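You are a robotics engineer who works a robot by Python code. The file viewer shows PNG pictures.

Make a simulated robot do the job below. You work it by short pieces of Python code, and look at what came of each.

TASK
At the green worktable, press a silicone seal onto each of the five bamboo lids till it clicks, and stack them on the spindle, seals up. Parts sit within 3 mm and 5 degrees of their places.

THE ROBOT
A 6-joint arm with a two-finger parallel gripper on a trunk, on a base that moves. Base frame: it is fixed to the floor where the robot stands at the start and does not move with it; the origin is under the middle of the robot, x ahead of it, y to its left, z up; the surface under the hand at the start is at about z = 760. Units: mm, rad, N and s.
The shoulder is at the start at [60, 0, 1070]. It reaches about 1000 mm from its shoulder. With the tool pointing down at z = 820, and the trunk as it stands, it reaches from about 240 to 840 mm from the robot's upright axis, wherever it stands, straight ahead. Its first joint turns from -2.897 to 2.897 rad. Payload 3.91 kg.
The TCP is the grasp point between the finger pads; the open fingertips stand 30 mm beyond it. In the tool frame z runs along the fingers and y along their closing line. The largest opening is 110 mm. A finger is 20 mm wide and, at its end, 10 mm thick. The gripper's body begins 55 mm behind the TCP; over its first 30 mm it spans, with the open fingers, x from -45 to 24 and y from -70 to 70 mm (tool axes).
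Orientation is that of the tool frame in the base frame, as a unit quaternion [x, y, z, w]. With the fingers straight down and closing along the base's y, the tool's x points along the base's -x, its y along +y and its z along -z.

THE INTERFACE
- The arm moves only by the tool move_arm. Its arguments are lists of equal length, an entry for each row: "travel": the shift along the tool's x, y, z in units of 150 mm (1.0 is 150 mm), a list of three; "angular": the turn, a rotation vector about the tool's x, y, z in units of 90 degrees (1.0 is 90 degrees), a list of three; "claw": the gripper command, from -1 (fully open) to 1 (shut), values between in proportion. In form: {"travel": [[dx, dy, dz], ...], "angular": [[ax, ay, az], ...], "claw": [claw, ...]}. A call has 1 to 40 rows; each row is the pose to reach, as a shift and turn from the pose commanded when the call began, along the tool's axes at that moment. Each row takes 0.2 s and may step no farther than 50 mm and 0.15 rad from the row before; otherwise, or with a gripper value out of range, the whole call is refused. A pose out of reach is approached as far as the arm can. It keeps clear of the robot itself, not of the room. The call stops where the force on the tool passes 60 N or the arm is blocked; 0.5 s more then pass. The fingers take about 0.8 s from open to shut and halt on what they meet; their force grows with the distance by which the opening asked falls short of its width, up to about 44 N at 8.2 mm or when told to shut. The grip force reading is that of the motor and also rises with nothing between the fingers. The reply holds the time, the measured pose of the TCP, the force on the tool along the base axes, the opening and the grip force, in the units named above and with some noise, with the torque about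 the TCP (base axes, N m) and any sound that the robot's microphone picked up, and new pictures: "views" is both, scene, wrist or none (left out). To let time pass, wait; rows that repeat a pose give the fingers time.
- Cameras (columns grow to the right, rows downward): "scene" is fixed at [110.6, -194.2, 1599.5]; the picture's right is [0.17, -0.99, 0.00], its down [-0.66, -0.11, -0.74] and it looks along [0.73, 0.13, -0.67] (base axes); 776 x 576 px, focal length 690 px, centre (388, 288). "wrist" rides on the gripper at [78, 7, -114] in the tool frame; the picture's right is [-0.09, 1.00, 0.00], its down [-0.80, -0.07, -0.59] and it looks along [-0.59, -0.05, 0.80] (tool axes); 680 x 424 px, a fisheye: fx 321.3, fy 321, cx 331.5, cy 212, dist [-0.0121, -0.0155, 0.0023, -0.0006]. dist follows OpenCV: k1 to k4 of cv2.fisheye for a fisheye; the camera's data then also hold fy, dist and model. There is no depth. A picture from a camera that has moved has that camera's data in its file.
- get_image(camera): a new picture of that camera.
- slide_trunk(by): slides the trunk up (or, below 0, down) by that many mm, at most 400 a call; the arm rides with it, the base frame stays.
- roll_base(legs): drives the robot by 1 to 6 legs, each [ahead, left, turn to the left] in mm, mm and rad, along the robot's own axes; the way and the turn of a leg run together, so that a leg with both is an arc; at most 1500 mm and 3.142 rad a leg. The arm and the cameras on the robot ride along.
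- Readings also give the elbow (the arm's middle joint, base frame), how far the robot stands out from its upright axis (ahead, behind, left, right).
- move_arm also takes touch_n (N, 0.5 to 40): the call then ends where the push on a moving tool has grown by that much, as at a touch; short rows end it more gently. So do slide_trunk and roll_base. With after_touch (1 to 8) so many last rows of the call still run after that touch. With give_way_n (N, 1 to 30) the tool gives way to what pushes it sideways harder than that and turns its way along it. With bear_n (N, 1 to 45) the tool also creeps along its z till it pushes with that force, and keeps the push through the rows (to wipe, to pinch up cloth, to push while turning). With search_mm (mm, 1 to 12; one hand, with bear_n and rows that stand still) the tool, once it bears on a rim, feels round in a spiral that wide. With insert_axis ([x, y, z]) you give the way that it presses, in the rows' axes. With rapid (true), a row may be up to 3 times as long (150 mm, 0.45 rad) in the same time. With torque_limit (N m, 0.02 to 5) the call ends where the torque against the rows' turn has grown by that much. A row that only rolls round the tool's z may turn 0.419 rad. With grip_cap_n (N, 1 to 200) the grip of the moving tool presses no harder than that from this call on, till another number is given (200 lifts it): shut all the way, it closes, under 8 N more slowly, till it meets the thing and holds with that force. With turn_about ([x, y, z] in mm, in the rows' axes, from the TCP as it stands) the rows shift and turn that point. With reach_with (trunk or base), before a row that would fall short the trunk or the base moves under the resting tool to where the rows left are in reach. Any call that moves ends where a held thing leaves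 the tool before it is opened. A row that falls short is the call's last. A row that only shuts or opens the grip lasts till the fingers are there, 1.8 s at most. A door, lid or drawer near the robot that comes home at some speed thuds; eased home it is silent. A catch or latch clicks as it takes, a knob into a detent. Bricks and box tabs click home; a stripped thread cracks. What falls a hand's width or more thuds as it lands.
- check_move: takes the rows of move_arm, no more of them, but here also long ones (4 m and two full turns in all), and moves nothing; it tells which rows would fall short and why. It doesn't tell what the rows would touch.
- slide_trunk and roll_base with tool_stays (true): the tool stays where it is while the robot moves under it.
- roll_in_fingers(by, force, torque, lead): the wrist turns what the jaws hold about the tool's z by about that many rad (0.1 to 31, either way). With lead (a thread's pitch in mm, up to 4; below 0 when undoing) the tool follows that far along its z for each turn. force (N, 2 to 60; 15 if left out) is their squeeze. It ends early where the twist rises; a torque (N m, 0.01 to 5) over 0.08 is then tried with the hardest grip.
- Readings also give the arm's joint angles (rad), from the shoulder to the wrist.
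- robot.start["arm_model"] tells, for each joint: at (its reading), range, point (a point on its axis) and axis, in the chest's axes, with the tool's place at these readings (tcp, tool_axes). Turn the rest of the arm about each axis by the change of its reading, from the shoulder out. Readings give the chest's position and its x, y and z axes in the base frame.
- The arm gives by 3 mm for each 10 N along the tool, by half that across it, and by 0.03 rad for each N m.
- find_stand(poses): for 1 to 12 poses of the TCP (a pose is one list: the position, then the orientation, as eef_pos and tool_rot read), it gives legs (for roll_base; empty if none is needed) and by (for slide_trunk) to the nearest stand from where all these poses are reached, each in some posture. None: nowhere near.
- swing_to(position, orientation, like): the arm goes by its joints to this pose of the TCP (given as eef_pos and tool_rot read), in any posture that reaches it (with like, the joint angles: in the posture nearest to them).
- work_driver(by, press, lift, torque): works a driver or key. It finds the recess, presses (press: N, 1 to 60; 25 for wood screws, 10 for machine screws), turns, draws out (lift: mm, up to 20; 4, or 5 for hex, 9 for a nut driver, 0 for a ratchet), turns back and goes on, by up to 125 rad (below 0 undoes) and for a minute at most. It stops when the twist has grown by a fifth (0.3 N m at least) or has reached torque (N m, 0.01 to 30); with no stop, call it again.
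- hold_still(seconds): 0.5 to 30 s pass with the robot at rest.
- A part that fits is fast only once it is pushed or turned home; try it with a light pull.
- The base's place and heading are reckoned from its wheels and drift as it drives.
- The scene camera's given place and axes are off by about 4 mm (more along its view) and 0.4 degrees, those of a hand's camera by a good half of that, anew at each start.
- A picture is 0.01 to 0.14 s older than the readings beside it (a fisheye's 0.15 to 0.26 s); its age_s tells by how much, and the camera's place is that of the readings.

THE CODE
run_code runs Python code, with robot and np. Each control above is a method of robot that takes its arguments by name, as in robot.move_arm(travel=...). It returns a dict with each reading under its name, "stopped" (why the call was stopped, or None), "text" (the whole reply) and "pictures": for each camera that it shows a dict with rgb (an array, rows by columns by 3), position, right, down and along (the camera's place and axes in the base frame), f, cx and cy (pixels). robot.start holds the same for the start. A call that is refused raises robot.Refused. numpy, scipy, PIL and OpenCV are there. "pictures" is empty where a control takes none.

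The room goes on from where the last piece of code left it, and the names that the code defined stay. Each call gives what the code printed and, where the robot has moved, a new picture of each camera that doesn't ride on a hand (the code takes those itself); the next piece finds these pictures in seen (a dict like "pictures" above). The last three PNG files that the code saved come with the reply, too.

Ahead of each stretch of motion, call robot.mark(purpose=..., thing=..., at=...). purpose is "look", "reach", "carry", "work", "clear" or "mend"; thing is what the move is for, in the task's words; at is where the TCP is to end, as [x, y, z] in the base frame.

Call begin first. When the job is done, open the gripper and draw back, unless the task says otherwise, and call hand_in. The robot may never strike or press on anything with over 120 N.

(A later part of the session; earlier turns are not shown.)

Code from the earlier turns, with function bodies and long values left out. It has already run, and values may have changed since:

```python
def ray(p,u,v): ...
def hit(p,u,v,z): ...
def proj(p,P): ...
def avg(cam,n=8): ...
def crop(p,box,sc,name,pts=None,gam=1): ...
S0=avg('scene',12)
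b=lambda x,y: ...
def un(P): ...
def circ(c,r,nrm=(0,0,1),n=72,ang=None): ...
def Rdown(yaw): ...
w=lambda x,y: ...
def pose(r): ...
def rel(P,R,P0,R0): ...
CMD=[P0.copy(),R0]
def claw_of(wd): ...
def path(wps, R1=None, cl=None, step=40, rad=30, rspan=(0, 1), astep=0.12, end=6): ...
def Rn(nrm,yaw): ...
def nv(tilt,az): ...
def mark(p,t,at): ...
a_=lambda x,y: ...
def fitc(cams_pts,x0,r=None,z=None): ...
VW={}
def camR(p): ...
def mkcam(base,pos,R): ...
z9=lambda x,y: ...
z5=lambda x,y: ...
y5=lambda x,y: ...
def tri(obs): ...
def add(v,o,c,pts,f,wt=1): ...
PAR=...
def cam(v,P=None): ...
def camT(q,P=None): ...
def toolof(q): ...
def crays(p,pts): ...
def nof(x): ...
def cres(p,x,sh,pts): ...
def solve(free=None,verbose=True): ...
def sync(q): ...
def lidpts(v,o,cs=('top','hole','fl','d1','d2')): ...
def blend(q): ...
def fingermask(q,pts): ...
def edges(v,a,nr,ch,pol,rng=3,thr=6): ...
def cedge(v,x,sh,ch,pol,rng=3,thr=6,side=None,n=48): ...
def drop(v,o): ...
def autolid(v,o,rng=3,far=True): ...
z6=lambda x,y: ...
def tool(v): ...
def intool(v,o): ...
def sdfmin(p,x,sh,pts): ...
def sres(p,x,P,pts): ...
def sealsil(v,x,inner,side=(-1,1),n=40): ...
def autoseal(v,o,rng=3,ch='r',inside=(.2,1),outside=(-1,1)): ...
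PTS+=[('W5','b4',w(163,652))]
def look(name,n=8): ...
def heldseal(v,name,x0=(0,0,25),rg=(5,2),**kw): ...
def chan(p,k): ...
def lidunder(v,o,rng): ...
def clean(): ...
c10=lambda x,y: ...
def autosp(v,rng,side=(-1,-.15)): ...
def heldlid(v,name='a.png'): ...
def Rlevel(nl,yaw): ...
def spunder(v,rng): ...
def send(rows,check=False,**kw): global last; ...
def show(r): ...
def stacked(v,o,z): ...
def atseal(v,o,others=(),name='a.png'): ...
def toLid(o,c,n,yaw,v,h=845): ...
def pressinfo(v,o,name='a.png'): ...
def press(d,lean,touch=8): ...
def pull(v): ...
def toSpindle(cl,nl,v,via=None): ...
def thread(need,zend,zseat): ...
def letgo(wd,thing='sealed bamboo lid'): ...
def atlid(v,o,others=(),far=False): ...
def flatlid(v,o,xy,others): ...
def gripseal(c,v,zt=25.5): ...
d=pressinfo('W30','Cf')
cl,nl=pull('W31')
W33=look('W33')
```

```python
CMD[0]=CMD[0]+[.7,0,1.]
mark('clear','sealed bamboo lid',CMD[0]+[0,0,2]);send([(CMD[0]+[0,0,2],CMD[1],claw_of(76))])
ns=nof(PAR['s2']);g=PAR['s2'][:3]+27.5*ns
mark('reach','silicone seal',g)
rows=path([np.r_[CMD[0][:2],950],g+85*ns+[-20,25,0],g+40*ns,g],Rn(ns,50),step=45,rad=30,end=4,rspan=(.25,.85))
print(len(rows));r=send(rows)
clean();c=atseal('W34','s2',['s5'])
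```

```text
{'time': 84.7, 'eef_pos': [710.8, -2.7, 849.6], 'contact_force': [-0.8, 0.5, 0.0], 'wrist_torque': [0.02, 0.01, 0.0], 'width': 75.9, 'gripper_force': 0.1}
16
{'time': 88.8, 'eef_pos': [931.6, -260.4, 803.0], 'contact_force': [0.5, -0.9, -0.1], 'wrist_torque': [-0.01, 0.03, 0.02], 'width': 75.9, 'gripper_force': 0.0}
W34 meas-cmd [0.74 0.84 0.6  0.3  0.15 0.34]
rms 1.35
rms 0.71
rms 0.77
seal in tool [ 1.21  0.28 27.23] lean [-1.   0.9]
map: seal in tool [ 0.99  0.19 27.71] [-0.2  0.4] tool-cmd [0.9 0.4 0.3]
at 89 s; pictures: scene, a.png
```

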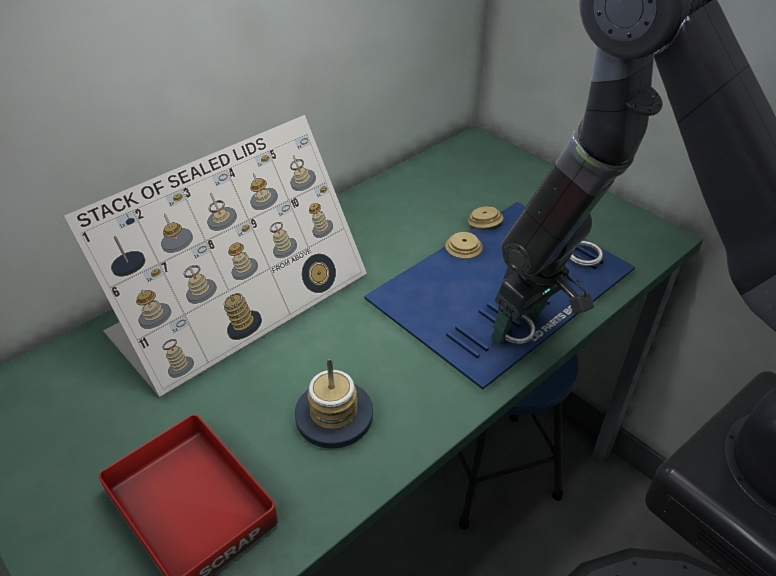

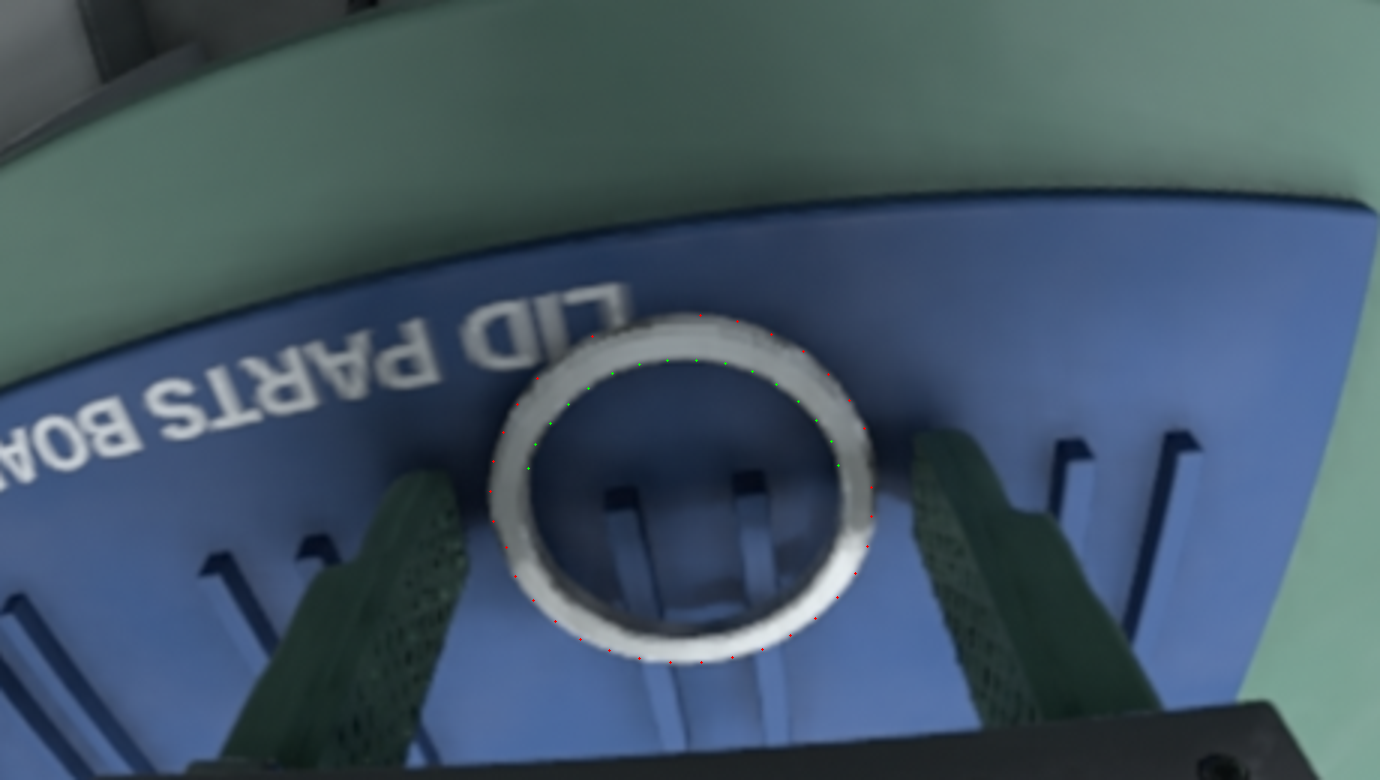

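```python
S4=avg('scene',10)
def holepx(S,o):
    e=proj(cam('S'),PAR[o][:3])[0];u0,v0=np.round(e).astype(int);I=S['rgb'][v0-4:v0+5,u0-6:u0+7,0];wg=np.clip(np.median(I)*.8-I,0,None)
    yy,xx=np.mgrid[v0-4:v0+5,u0-6:u0+7];return ((wg*xx).sum()/wg.sum(),(wg*yy).sum()/wg.sum())
for o in 'DE':
    mv=hit(cam('S'),*holepx(S4,o),PAR[o][2])-hit(cam('S'),*holepx(S0,o),PAR[o][2]);print(o,PAR[o][:3].round(1),mv.round(1))
    assert np.linalg.norm(mv)<3
c,n=gripseal(c,'W35',26.3)
d=toLid('D',c,n,45,'W36',845)
```

```text
D [1136.5 -152.1  784.5] [ 0.  -0.1  0. ]
E [1232.4 -183.2  783.4] [0.1 0.1 0. ]
{'time': 90.2, 'eef_pos': [930.9, -261.8, 802.3], 'contact_force': [-0.1, -0.2, 0.5], 'wrist_torque': [0.0, -0.03, 0.0], 'width': 61.9, 'gripper_force': 43.8}
W35 meas-cmd [ 0.75 -0.23  0.78  0.36 -0.18  0.03]
rms 1.59
rms 0.41
seal in tool [ 0.12  0.2  25.14] lean [-0.7 -0. ]
{'time': 93.0, 'eef_pos': [1136.5, -153.0, 820.9], 'contact_force': [-1.0, -0.4, -0.3], 'wrist_torque': [-0.01, -0.02, 0.02], 'width': 61.9, 'gripper_force': 43.8}
W36 meas-cmd [ 0.15 -0.27  1.92  0.32 -0.19  0.02]
rms 0.41
rms 0.43
rms 0.51
rms 0.53
seal in tool [ 0.11  0.27 25.2 ] lean [-0.8 -0. ]
lid in tool [-0.95  0.22 35.96] lid [1137.6 -151.3  784.6] lid-seal (base) [  0.89   0.83 -10.75] seal lean (base) [-0.  -0.1]
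at 93 s; pictures: scene, a.png
```

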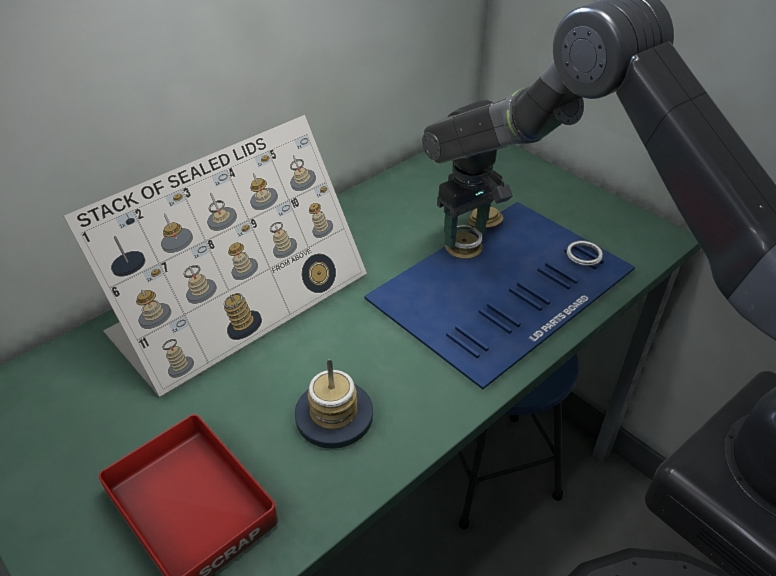

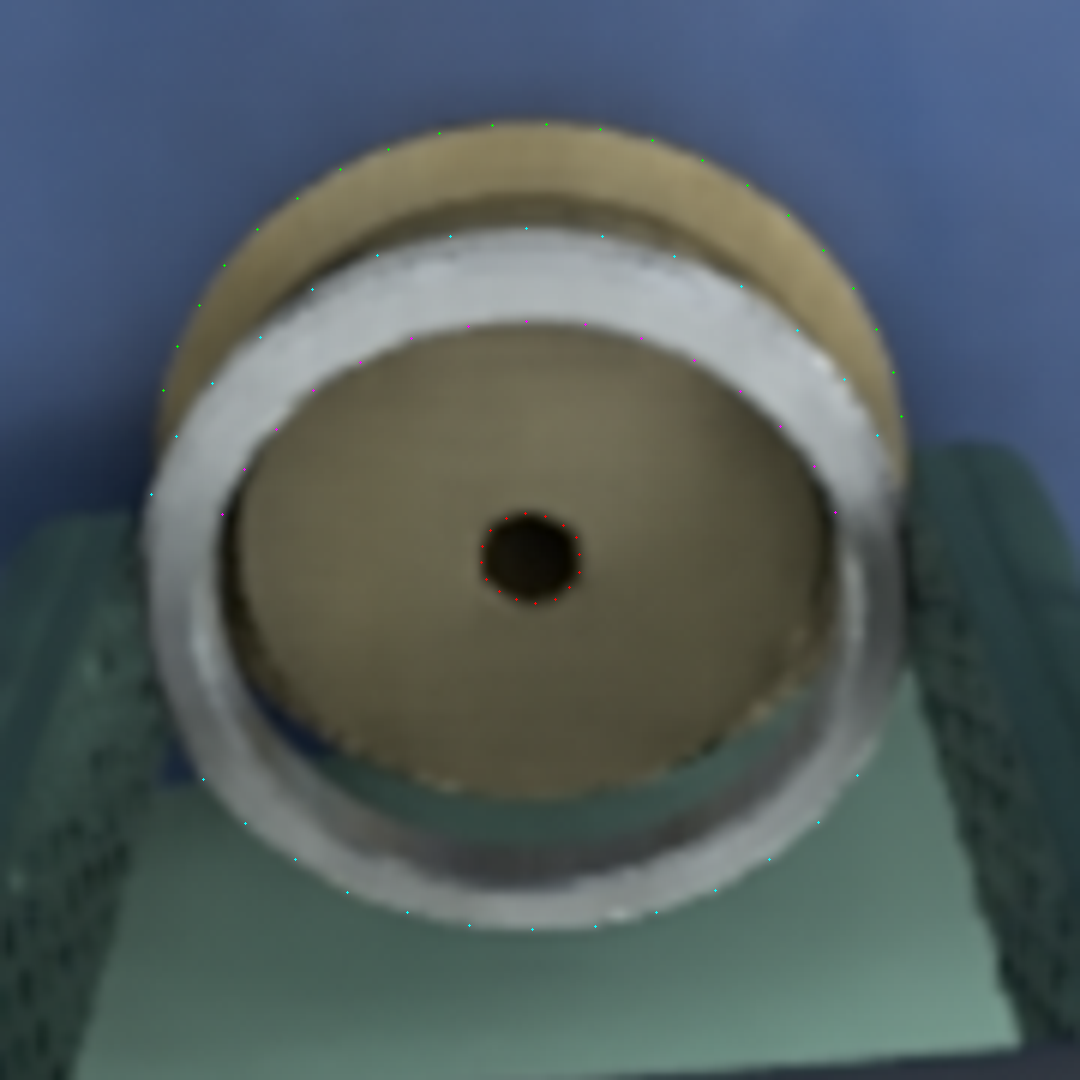

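```python
r=press(d,PAR['h'][3:],18)
d=pressinfo('W37','D')
crop(VW['W36'],(0,0,680,424),2,'b.png',lidpts('W36','E',('top','hole','fl')),gam=.8)
```

```text
{'time': 95.8, 'eef_pos': [1135.7, -150.7, 808.6], 'contact_force': [0.9, 0.7, 2.9], 'wrist_torque': [-0.01, -0.04, 0.02], 'width': 61.9, 'gripper_force': 44.1}
    ['heard: snap', 'stopped in row 10: the force on the tool changed by as much as was asked; the commanded po']
W37 meas-cmd [-0.38  0.92  0.05  0.11 -0.38  0.16]
rms 0.39
rms 0.36
rms 1.49
rms 0.84
seal in tool [ 0.15  0.27 25.15] lean [-1.   0.3]
lid in tool [-0.44  0.07 23.66] lid [1137.2 -150.3  785. ] lid-seal (base) [0.54 0.27 1.5 ] seal lean (base) [-0.2  0.5]
at 96 s; pictures: scene, a.png, b.png
```

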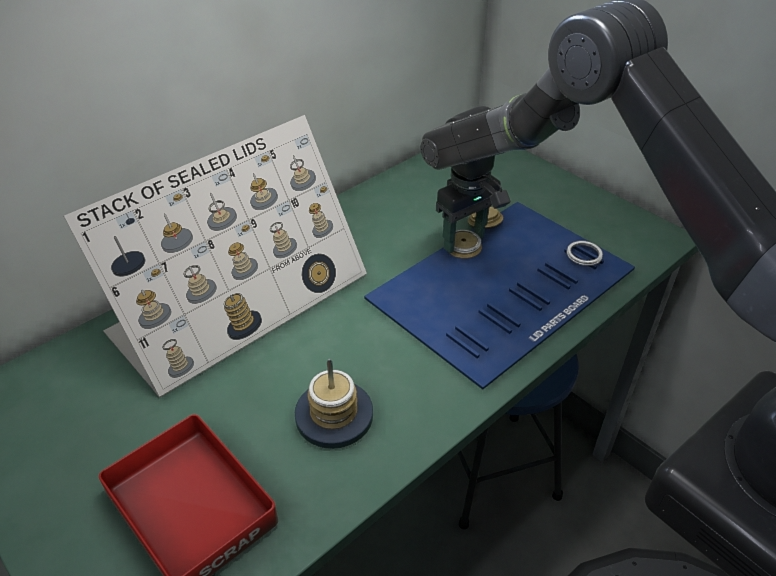

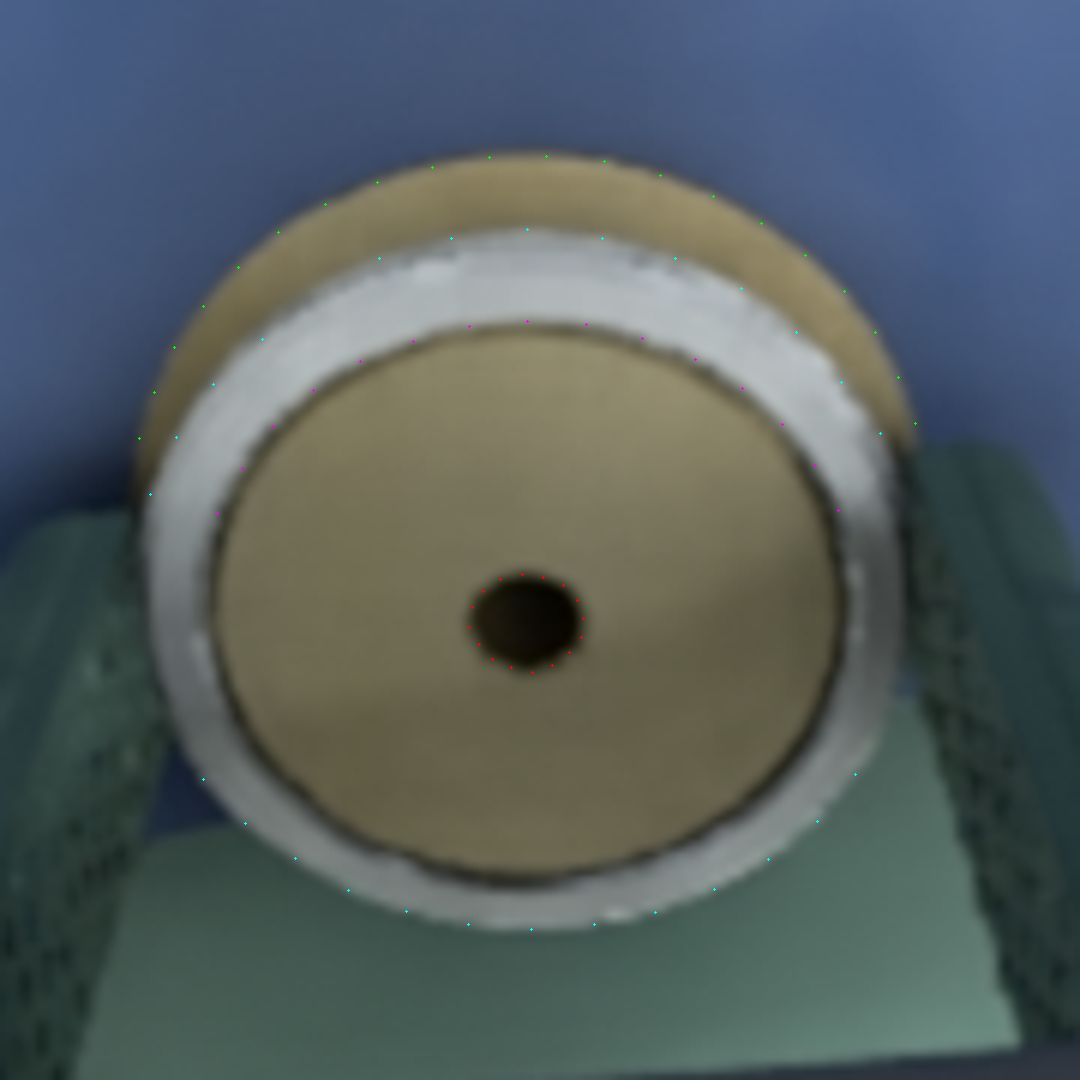

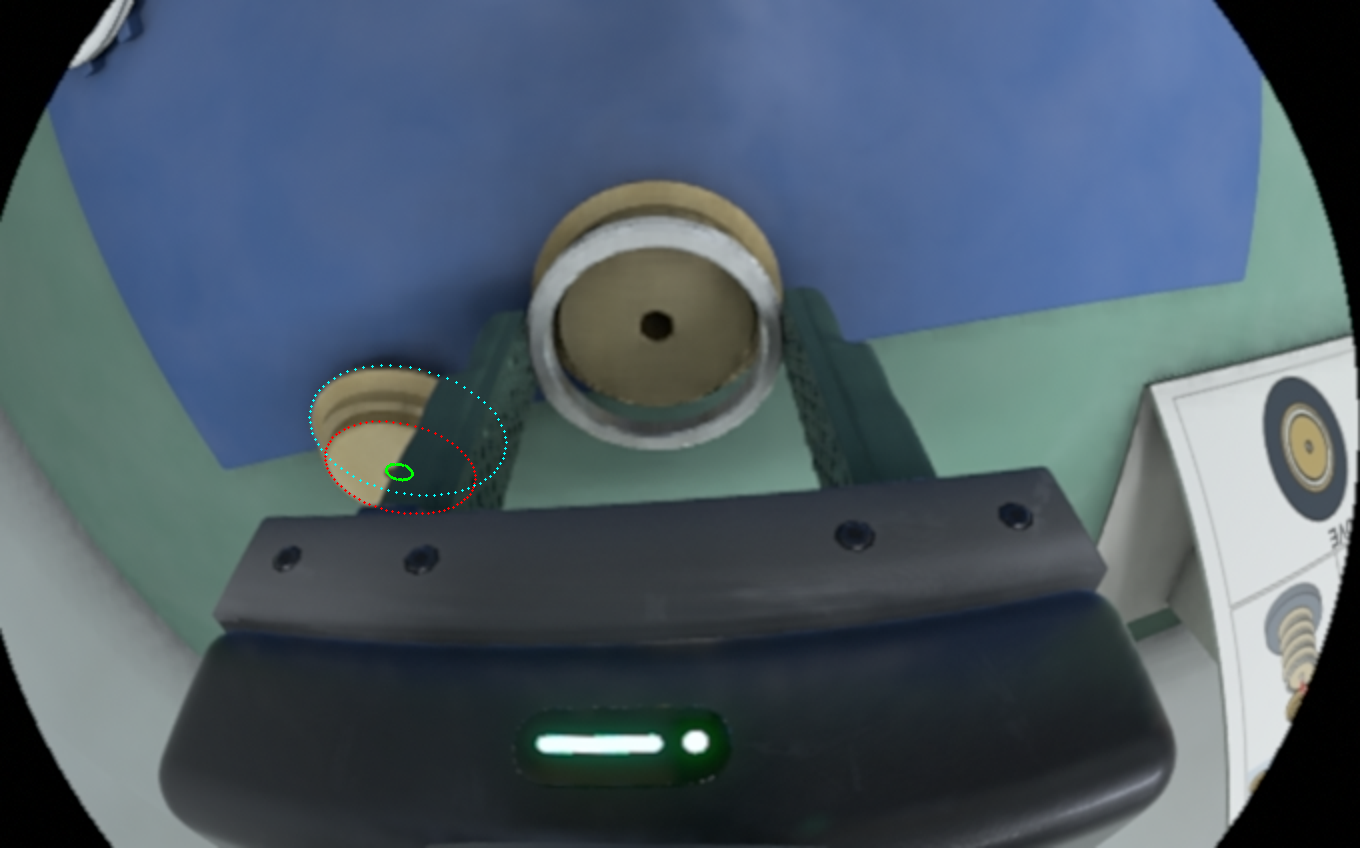

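```python
cl,nl=pull('W38')
need=toSpindle(cl,nl,'W39')
```

```text
{'time': 97.0, 'eef_pos': [1136.2, -151.7, 832.7], 'contact_force': [-0.8, 0.1, -0.7], 'wrist_torque': [0.02, 0.0, 0.0], 'width': 61.9, 'gripper_force': 43.9}
W38 meas-cmd [-0.27 -0.   -0.59 -0.02  0.22  0.13]
rms 1.01
rms 0.83
seal in tool [ 0.04  0.23 25.35] lean [-0.8  0.3]
rms 0.31
rms 0.32
lid in tool [-0.23  0.16 23.26] lean [-0.6  0.2] lid-seal [-0.27 -0.07 -2.09]
{'time': 101.2, 'eef_pos': [716.5, -3.3, 937.2], 'contact_force': [0.0, 0.5, -0.4], 'wrist_torque': [0.0, 0.02, 0.0], 'width': 61.9, 'gripper_force': 43.9}
W39 meas-cmd [ 2.27 -1.13  0.    0.01 -0.07 -0.07]
rms 2.25
rms 0.76
seal in tool [-0.04  0.48 25.62] lean [-0.9 -1.2]
rms 1.64
rms 0.77
lid in tool [-8.600e-01  1.000e-02  2.408e+01] lean [-0.9 -1.1] lid-seal [-0.82 -0.46 -1.54]
rms 0.74
rms 0.69
lid top [714.4  -1.4 913.3] need [0.2 0.8] lateral wrist -0.7 scene -2.0 lean [ 1.4 -0.6]
at 101 s; pictures: scene, a.png
```

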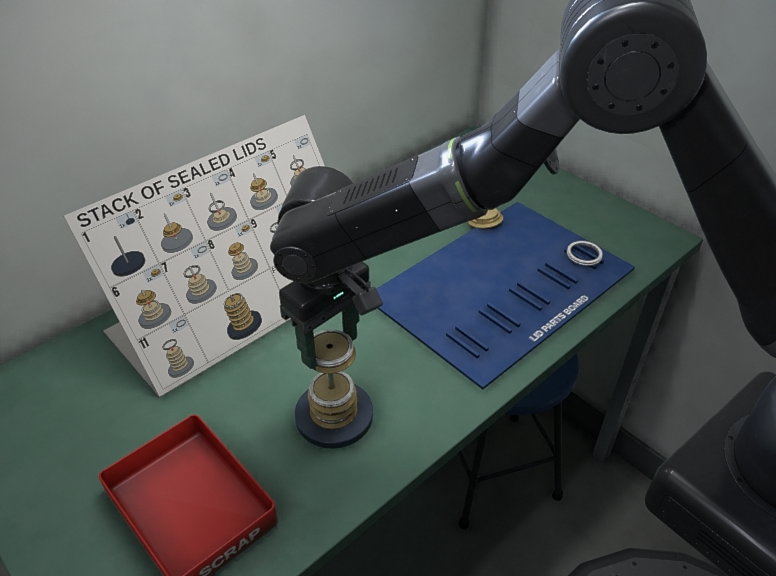

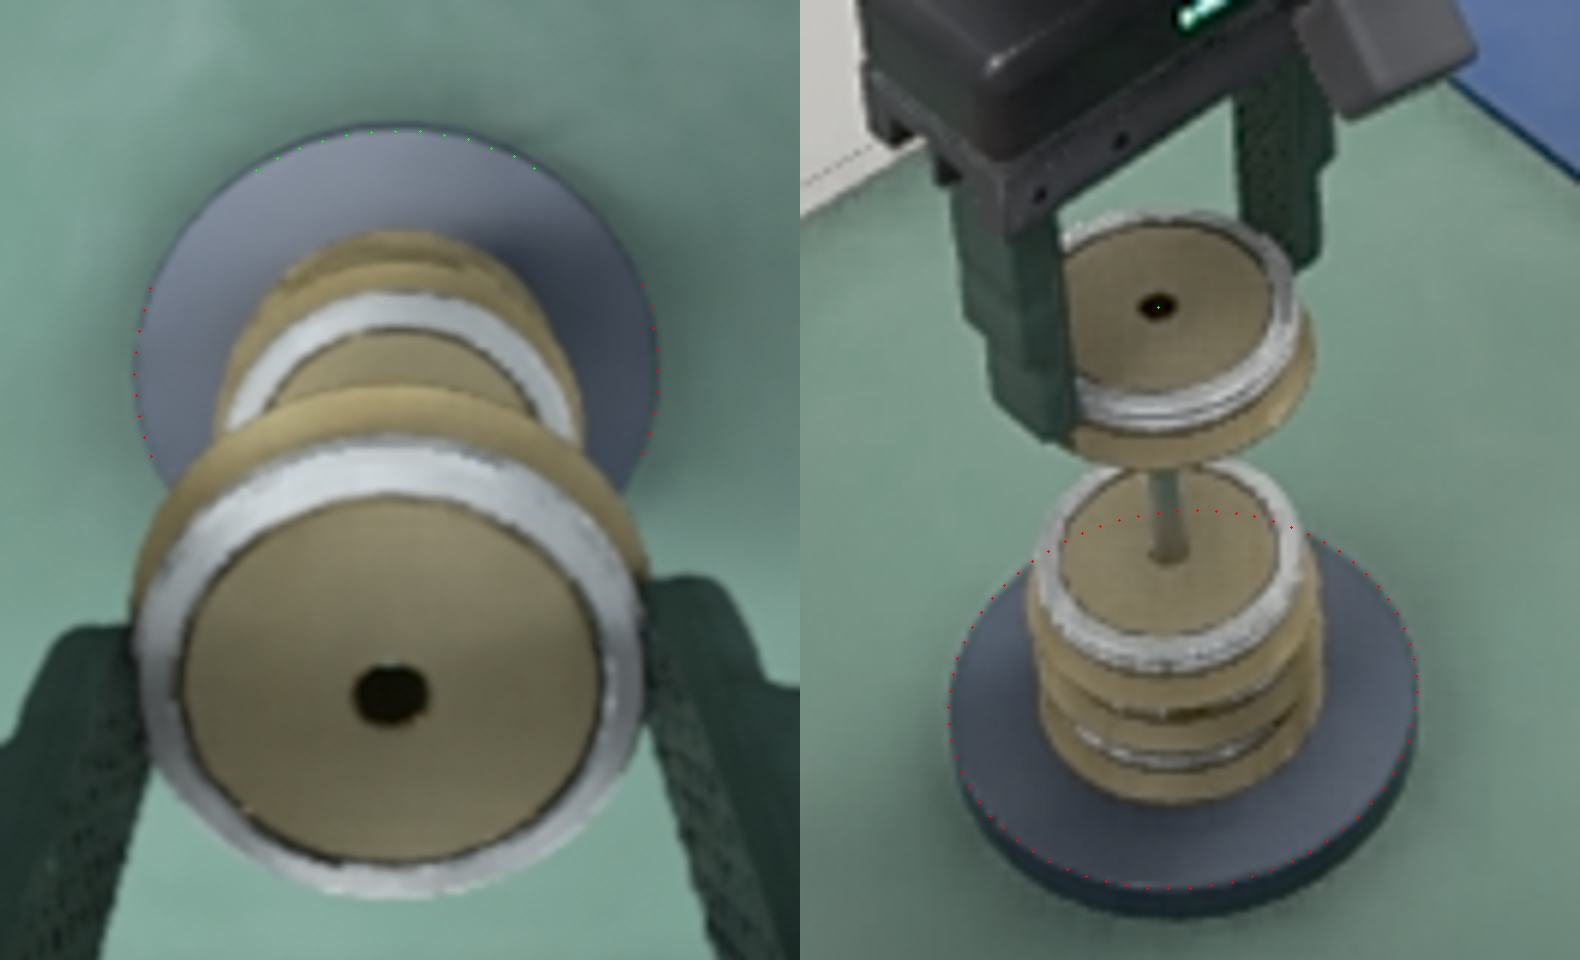

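```python
r=thread(np.array([.4,1.1]),868.5,871.5)
W40=look('W40');crop(W40,(200,20,460,270),4,'a.png',gam=.8)
clean()
PE={}
for v in('W36','W12'): PAR.setdefault(v,np.zeros(6))
for rg in(4,2): lidunder('W36','D',rg);solve(['W36'],[])
PTS+=[('W36','b4',w(226,469)),('W36','b1',w(1244,279))]
for rg in(3,1.6):
    for v in('W36','W12'): PE[v]=autolid(v,'E',rg)
    solve(['E'])
solve(verbose=['E','M','s5','W36'])
crop(VW['W36'],(140,170,270,270),8,'b.png',PE['W36']+lidpts('W36','E',('top','fl')),gam=.8)
```

```text
{'time': 105.0, 'eef_pos': [713.0, -1.2, 871.9], 'contact_force': [2.4, -1.2, 5.7], 'wrist_torque': [-0.07, -0.17, 0.0], 'width': 61.9, 'gripper_force': 43.9}
W40 meas-cmd [-0.47 -0.27  3.08 -0.04 -0.33 -0.08]
rms 0.47
rms 0.47
rms 0.61
E [1232.7 -183.2  783.3] tilt 12.6 az 58 sd [0.5 0.1 0.3] [0.4 0.4]
rms 0.62
E [1232.6 -183.2  783.3] tilt 12.6 az 57 sd [0.5 0.1 0.3] [0.4 0.4]
rms 0.6
M [1.8 0.9 1.3] [0.09 0.11 0.12]
E [1234.4 -183.   782.4] tilt 12.8 az 58 sd [1.1 0.5 0.9] [0.4 0.4]
s5 [1146.  -374.8  779.4] tilt 0.2 az -26 sd [0.6 0.5 0.5] [0.1 0.1]
W36 [-0.4 -0.2 -0.4] [-0.05 -0.02  0.03]
at 105 s; pictures: scene, a.png, b.png
```

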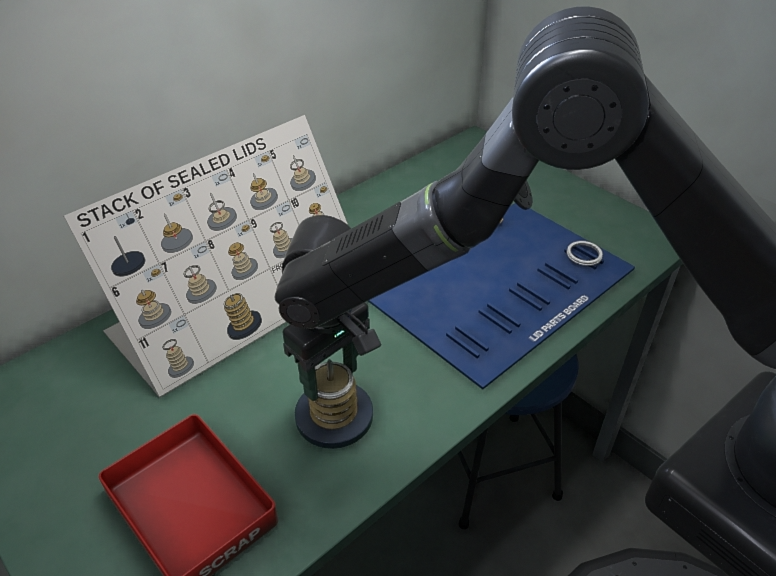

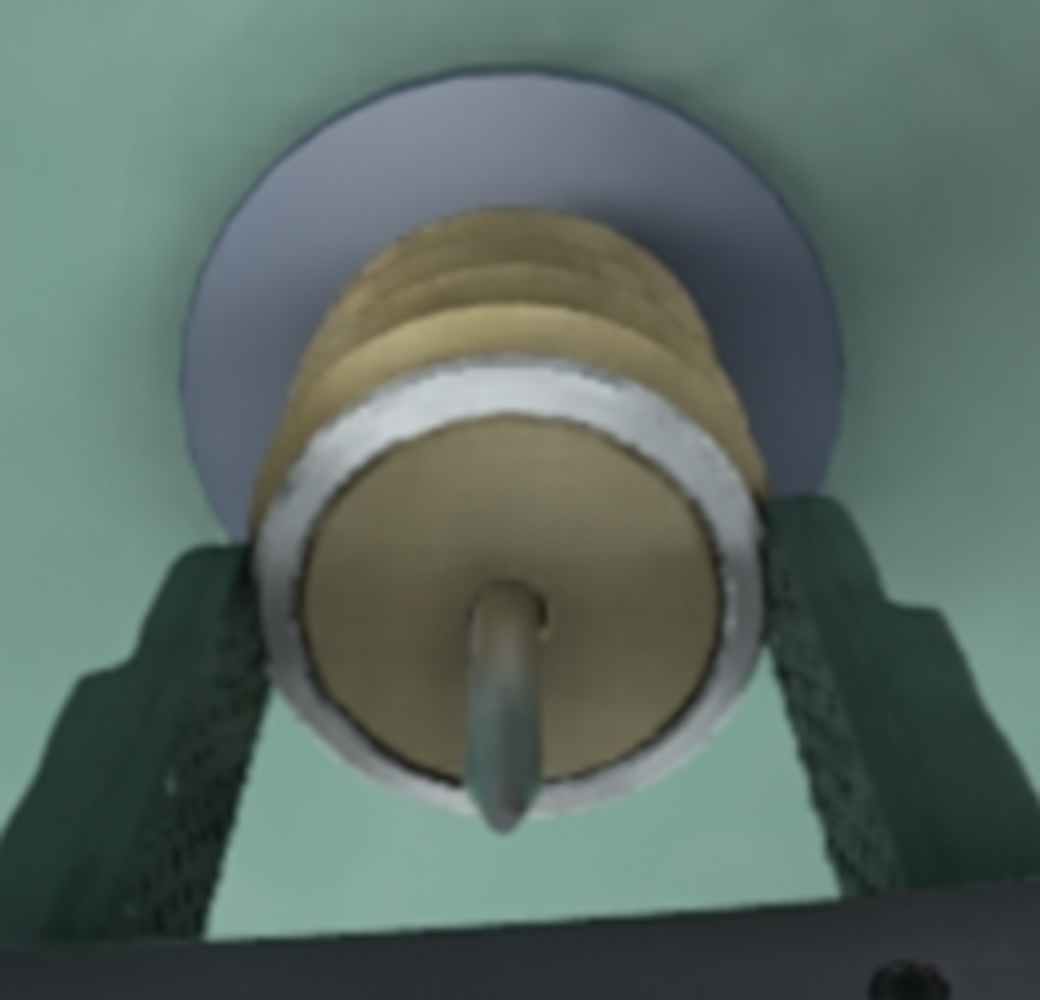

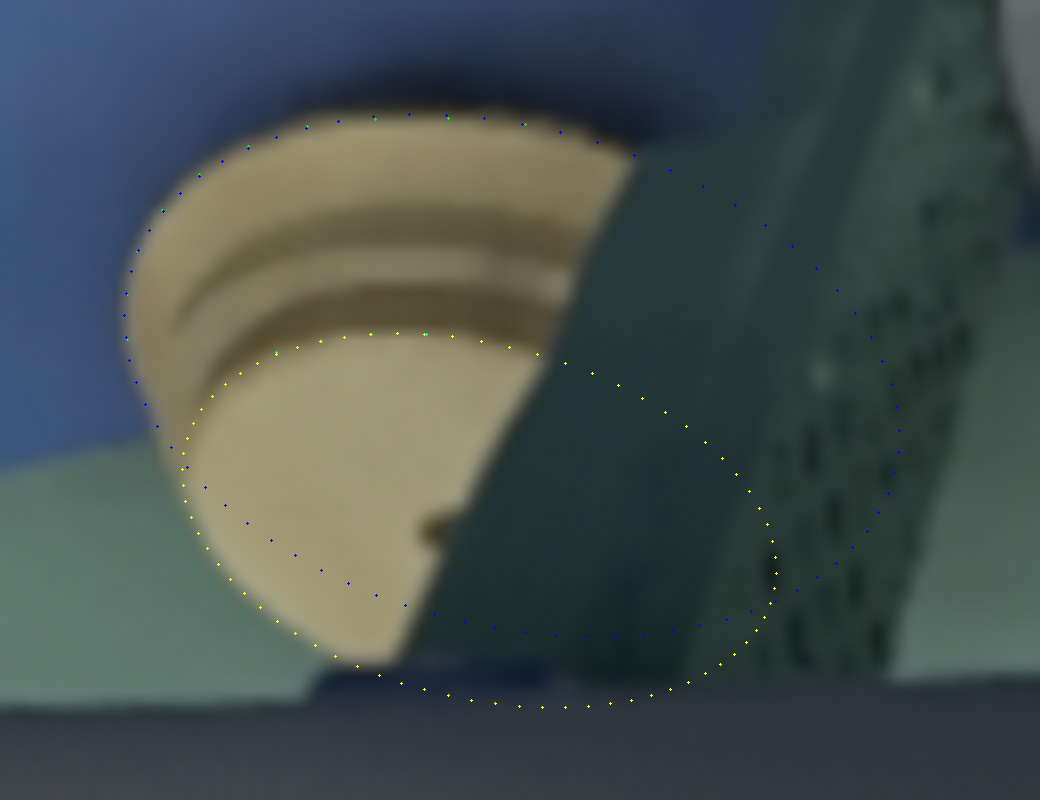

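```python
mark('clear','sealed bamboo lid',CMD[0]+[0,0,2]);send([(CMD[0]+[0,0,2],CMD[1],claw_of(84))])
nE=nof(PAR['E']);g=PAR['E'][:3]+15.5*nE
rows=path([np.r_[CMD[0][:2],952],g+75*nE+[-40,0,0],g+45*nE,g],Rn(nE,52),step=46,rad=30,end=4,rspan=(.25,.85))
ck=send(rows,check=True);print(len(rows),ck);assert 'every row' in ck
mark('reach','bamboo lid',g)
r=send(rows)
c=atlid('W41','E',[],True)
```

```text
{'time': 106.0, 'eef_pos': [711.5, -0.6, 870.3], 'contact_force': [-0.3, 0.8, 0.4], 'wrist_torque': [0.01, -0.02, 0.01], 'width': 84.1, 'gripper_force': 0.1}
20 every row is in reach
{'time': 111.1, 'eef_pos': [1234.0, -179.7, 796.9], 'contact_force': [0.8, -0.3, -0.5], 'wrist_torque': [-0.03, -0.04, -0.02], 'width': 84.1, 'gripper_force': 0.0}
W41 meas-cmd [-1.31  1.15 -0.63  0.28 -0.03  0.14]
rms 0.65
rms 0.65
map: lid in tool [ 1.39 -0.67 13.83] [-0.2 -0. ] tool-cmd [ 0.1  1.1 -1.9]
at 112 s; pictures: scene, a.png
```

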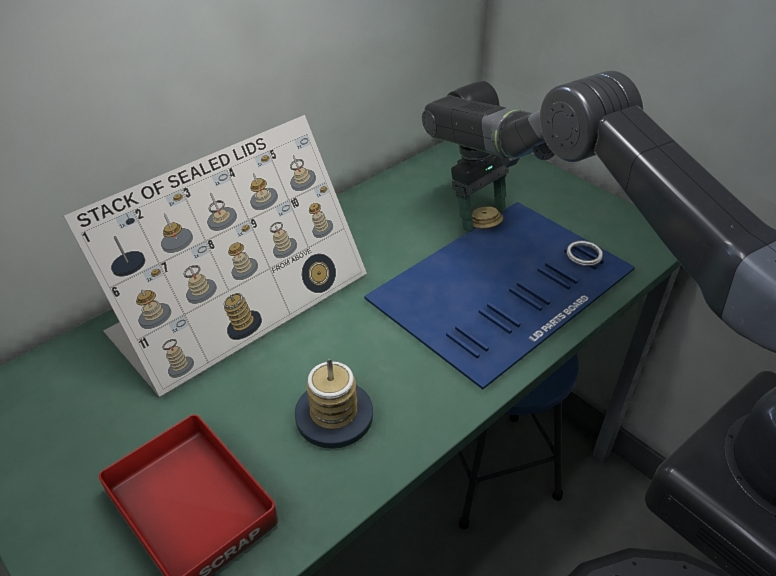

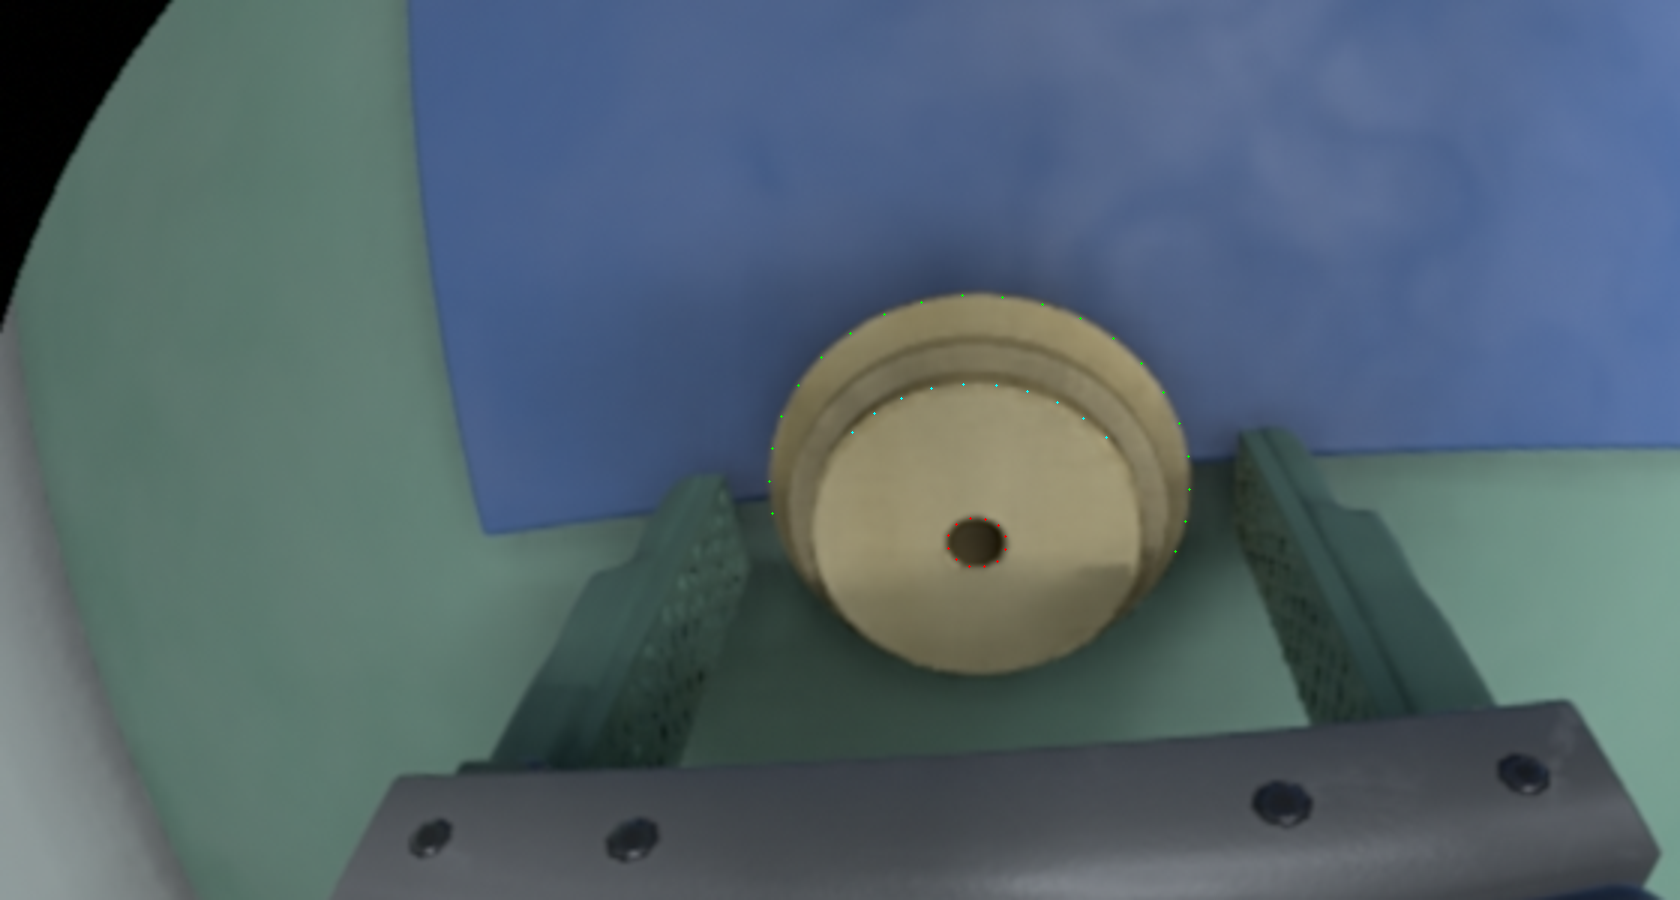

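```python
g=CMD[0]+CMD[1].apply([1.0,-.6,.5])
mark('reach','bamboo lid',g)
r=send([(g,CMD[1],claw_of(76)),(g,CMD[1],1)],grip_cap_n=20)
assert 66<r['width']<72 and r['gripper_force']>8
spot=np.array([1190,-232,796.5])
mark('carry','bamboo lid',spot)
r=send(path([CMD[0]+22*nE,spot+[0,0,21],spot+[0,0,7]],Rdown(40),step=20,rad=12,end=3,rspan=(.15,.9)))
assert 66<r['width']<72
r=send([(spot+[0,0,d],CMD[1],1) for d in (5,3,1.5,0,-1,-2,-3,-4)],touch_n=4)
W42=look('W42');crop(W42,(0,0,680,424),2,'a.png',gam=.7)
```

```text
{'time': 113.0, 'eef_pos': [1234.6, -181.0, 797.5], 'contact_force': [-0.3, 0.4, 0.6], 'wrist_torque': [0.02, -0.01, 0.01], 'width': 69.1, 'gripper_force': 15.9}
{'time': 115.0, 'eef_pos': [1190.1, -232.9, 802.8], 'contact_force': [0.3, 0.1, -0.6], 'wrist_torque': [0.02, -0.03, -0.04], 'width': 69.0, 'gripper_force': 21.6}
{'time': 116.3, 'eef_pos': [1189.7, -231.9, 798.7], 'contact_force': [-0.5, -0.2, 1.5], 'wrist_torque': [0.03, -0.04, 0.05], 'width': 69.0, 'gripper_force': 21.5}
    ['stopped in row 4: the force on the tool changed by as much as was asked; the commanded pos']
W42 meas-cmd [-0.01  0.2   0.31  0.12  0.13  0.1 ]
at 116 s; pictures: scene, a.png
```

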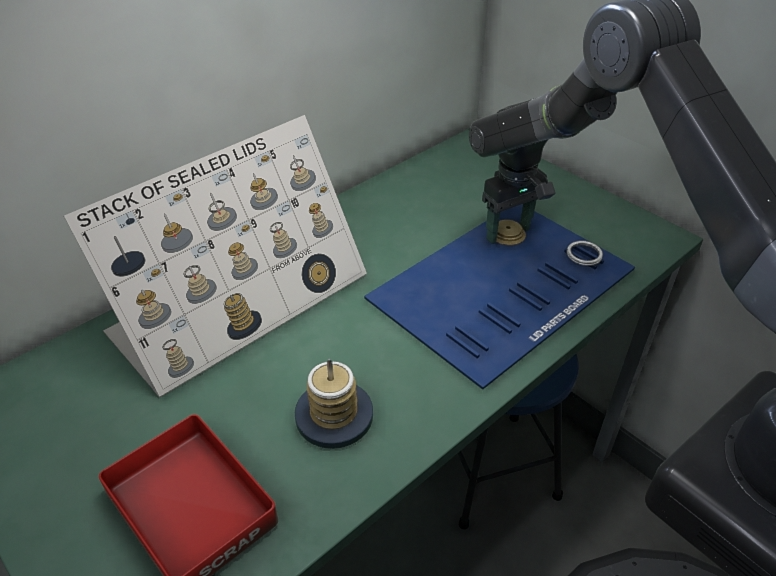

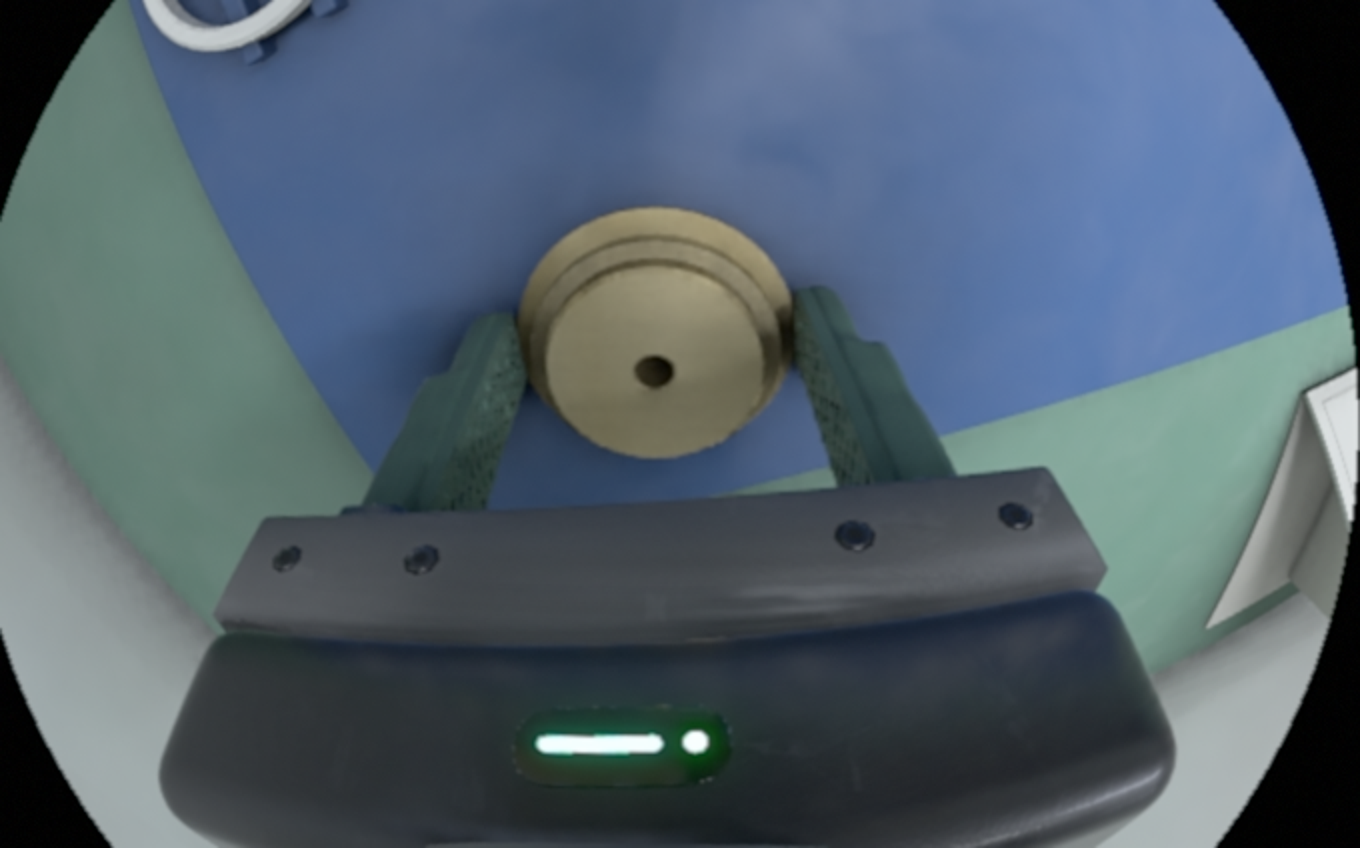

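```python
letgo(80,'bamboo lid')
flatlid('W43','Ef',[1190.5,-231.5],[])
g=PAR['s5'][:3]+[0,0,26]
mark('reach','silicone seal',g)
r=send(path([np.r_[CMD[0][:2],842],np.r_[g[:2],842],g],Rdown(40),claw_of(76),step=35,rad=20,end=4,rspan=(.15,.8)))
c=atseal('W44','s5',[])
```

```text
{'time': 117.2, 'eef_pos': [1189.7, -231.8, 798.8], 'contact_force': [-0.1, 0.0, 0.3], 'wrist_torque': [0.02, -0.01, -0.01], 'width': 79.9, 'gripper_force': 0.1}
    ['mean force: [-0.21, 0.0, 0.03]']
W43 meas-cmd [-0.02  0.28  0.37  0.17  0.18  0.09]
rms 0.55
rms 0.56
Ef [1190.9 -230.9  784.7] tilt 0.1 az -144 sd [0.1 0.1 0.2] [0.2 0.1]
{'time': 119.5, 'eef_pos': [1144.4, -374.9, 805.5], 'contact_force': [0.4, 0.2, -0.3], 'wrist_torque': [-0.01, 0.0, 0.02], 'width': 77.0, 'gripper_force': 0.1}
W44 meas-cmd [-1.88  0.43  0.39  0.24  0.05  0.14]
rms 1.02
rms 0.71
rms 0.74
seal in tool [-1.15 -1.47 27.19] lean [ 0.  -0.2]
map: seal in tool [-1.06 -1.45 27.01] [-0.2 -0. ] tool-cmd [-1.7  0.3  1. ]
at 120 s; pictures: scene, a.png
```

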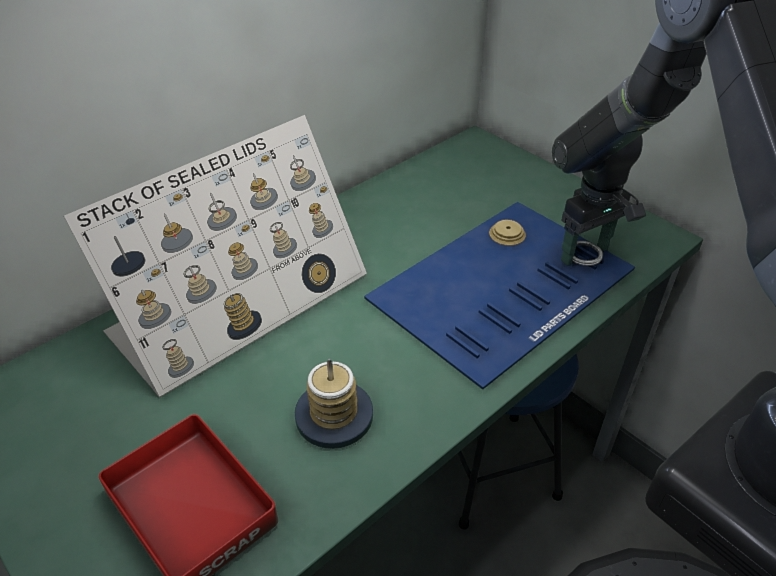

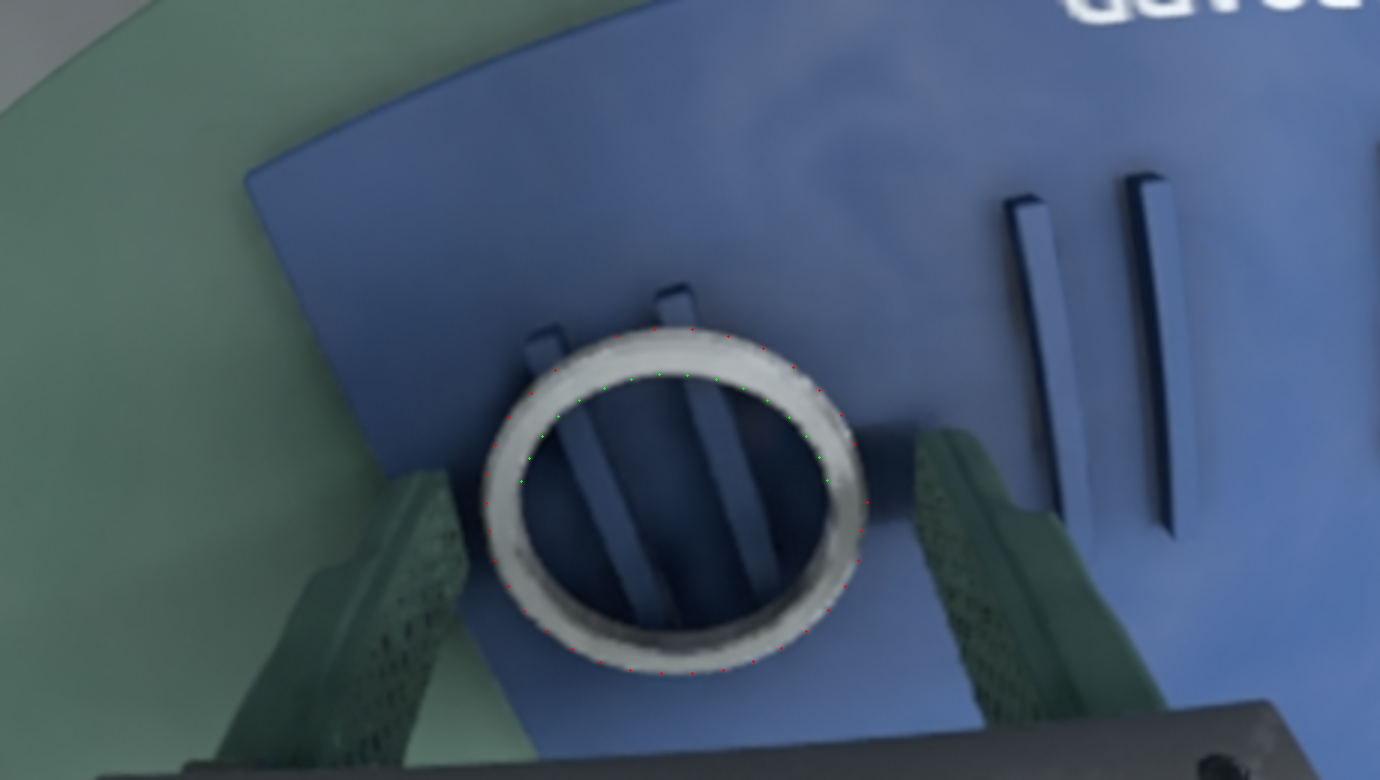

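```python
c,n=gripseal(c,'W45',25.8)
d=toLid('Ef',c,n,40,'W46',842)
```

```text
{'time': 120.7, 'eef_pos': [1146.7, -374.7, 805.6], 'contact_force': [-0.4, -0.7, 0.1], 'wrist_torque': [0.03, -0.01, 0.0], 'width': 61.4, 'gripper_force': 43.8}
W45 meas-cmd [-0.67  1.01  0.67  0.22  0.12  0.12]
rms 0.54
rms 0.54
seal in tool [ 1.09  0.22 22.52] lean [-1.  -1.5]
{'time': 123.1, 'eef_pos': [1189.5, -229.9, 816.2], 'contact_force': [-0.2, 0.6, 0.6], 'wrist_torque': [-0.02, 0.0, 0.0], 'width': 61.4, 'gripper_force': 43.7}
W46 meas-cmd [-1.8   0.38 -0.4   0.46 -0.08  0.01]
rms 0.69
rms 0.67
rms 0.49
rms 0.49
seal in tool [ 1.    0.24 22.7 ] lean [-0.5 -1.6]
lid in tool [-1.000e-02 -7.600e-01  3.189e+01] lid [1190.8 -230.3  784. ] lid-seal (base) [ 1.62 -0.1  -9.15] seal lean (base) [ 0.2 -1. ]
at 123 s; pictures: scene, a.png
```

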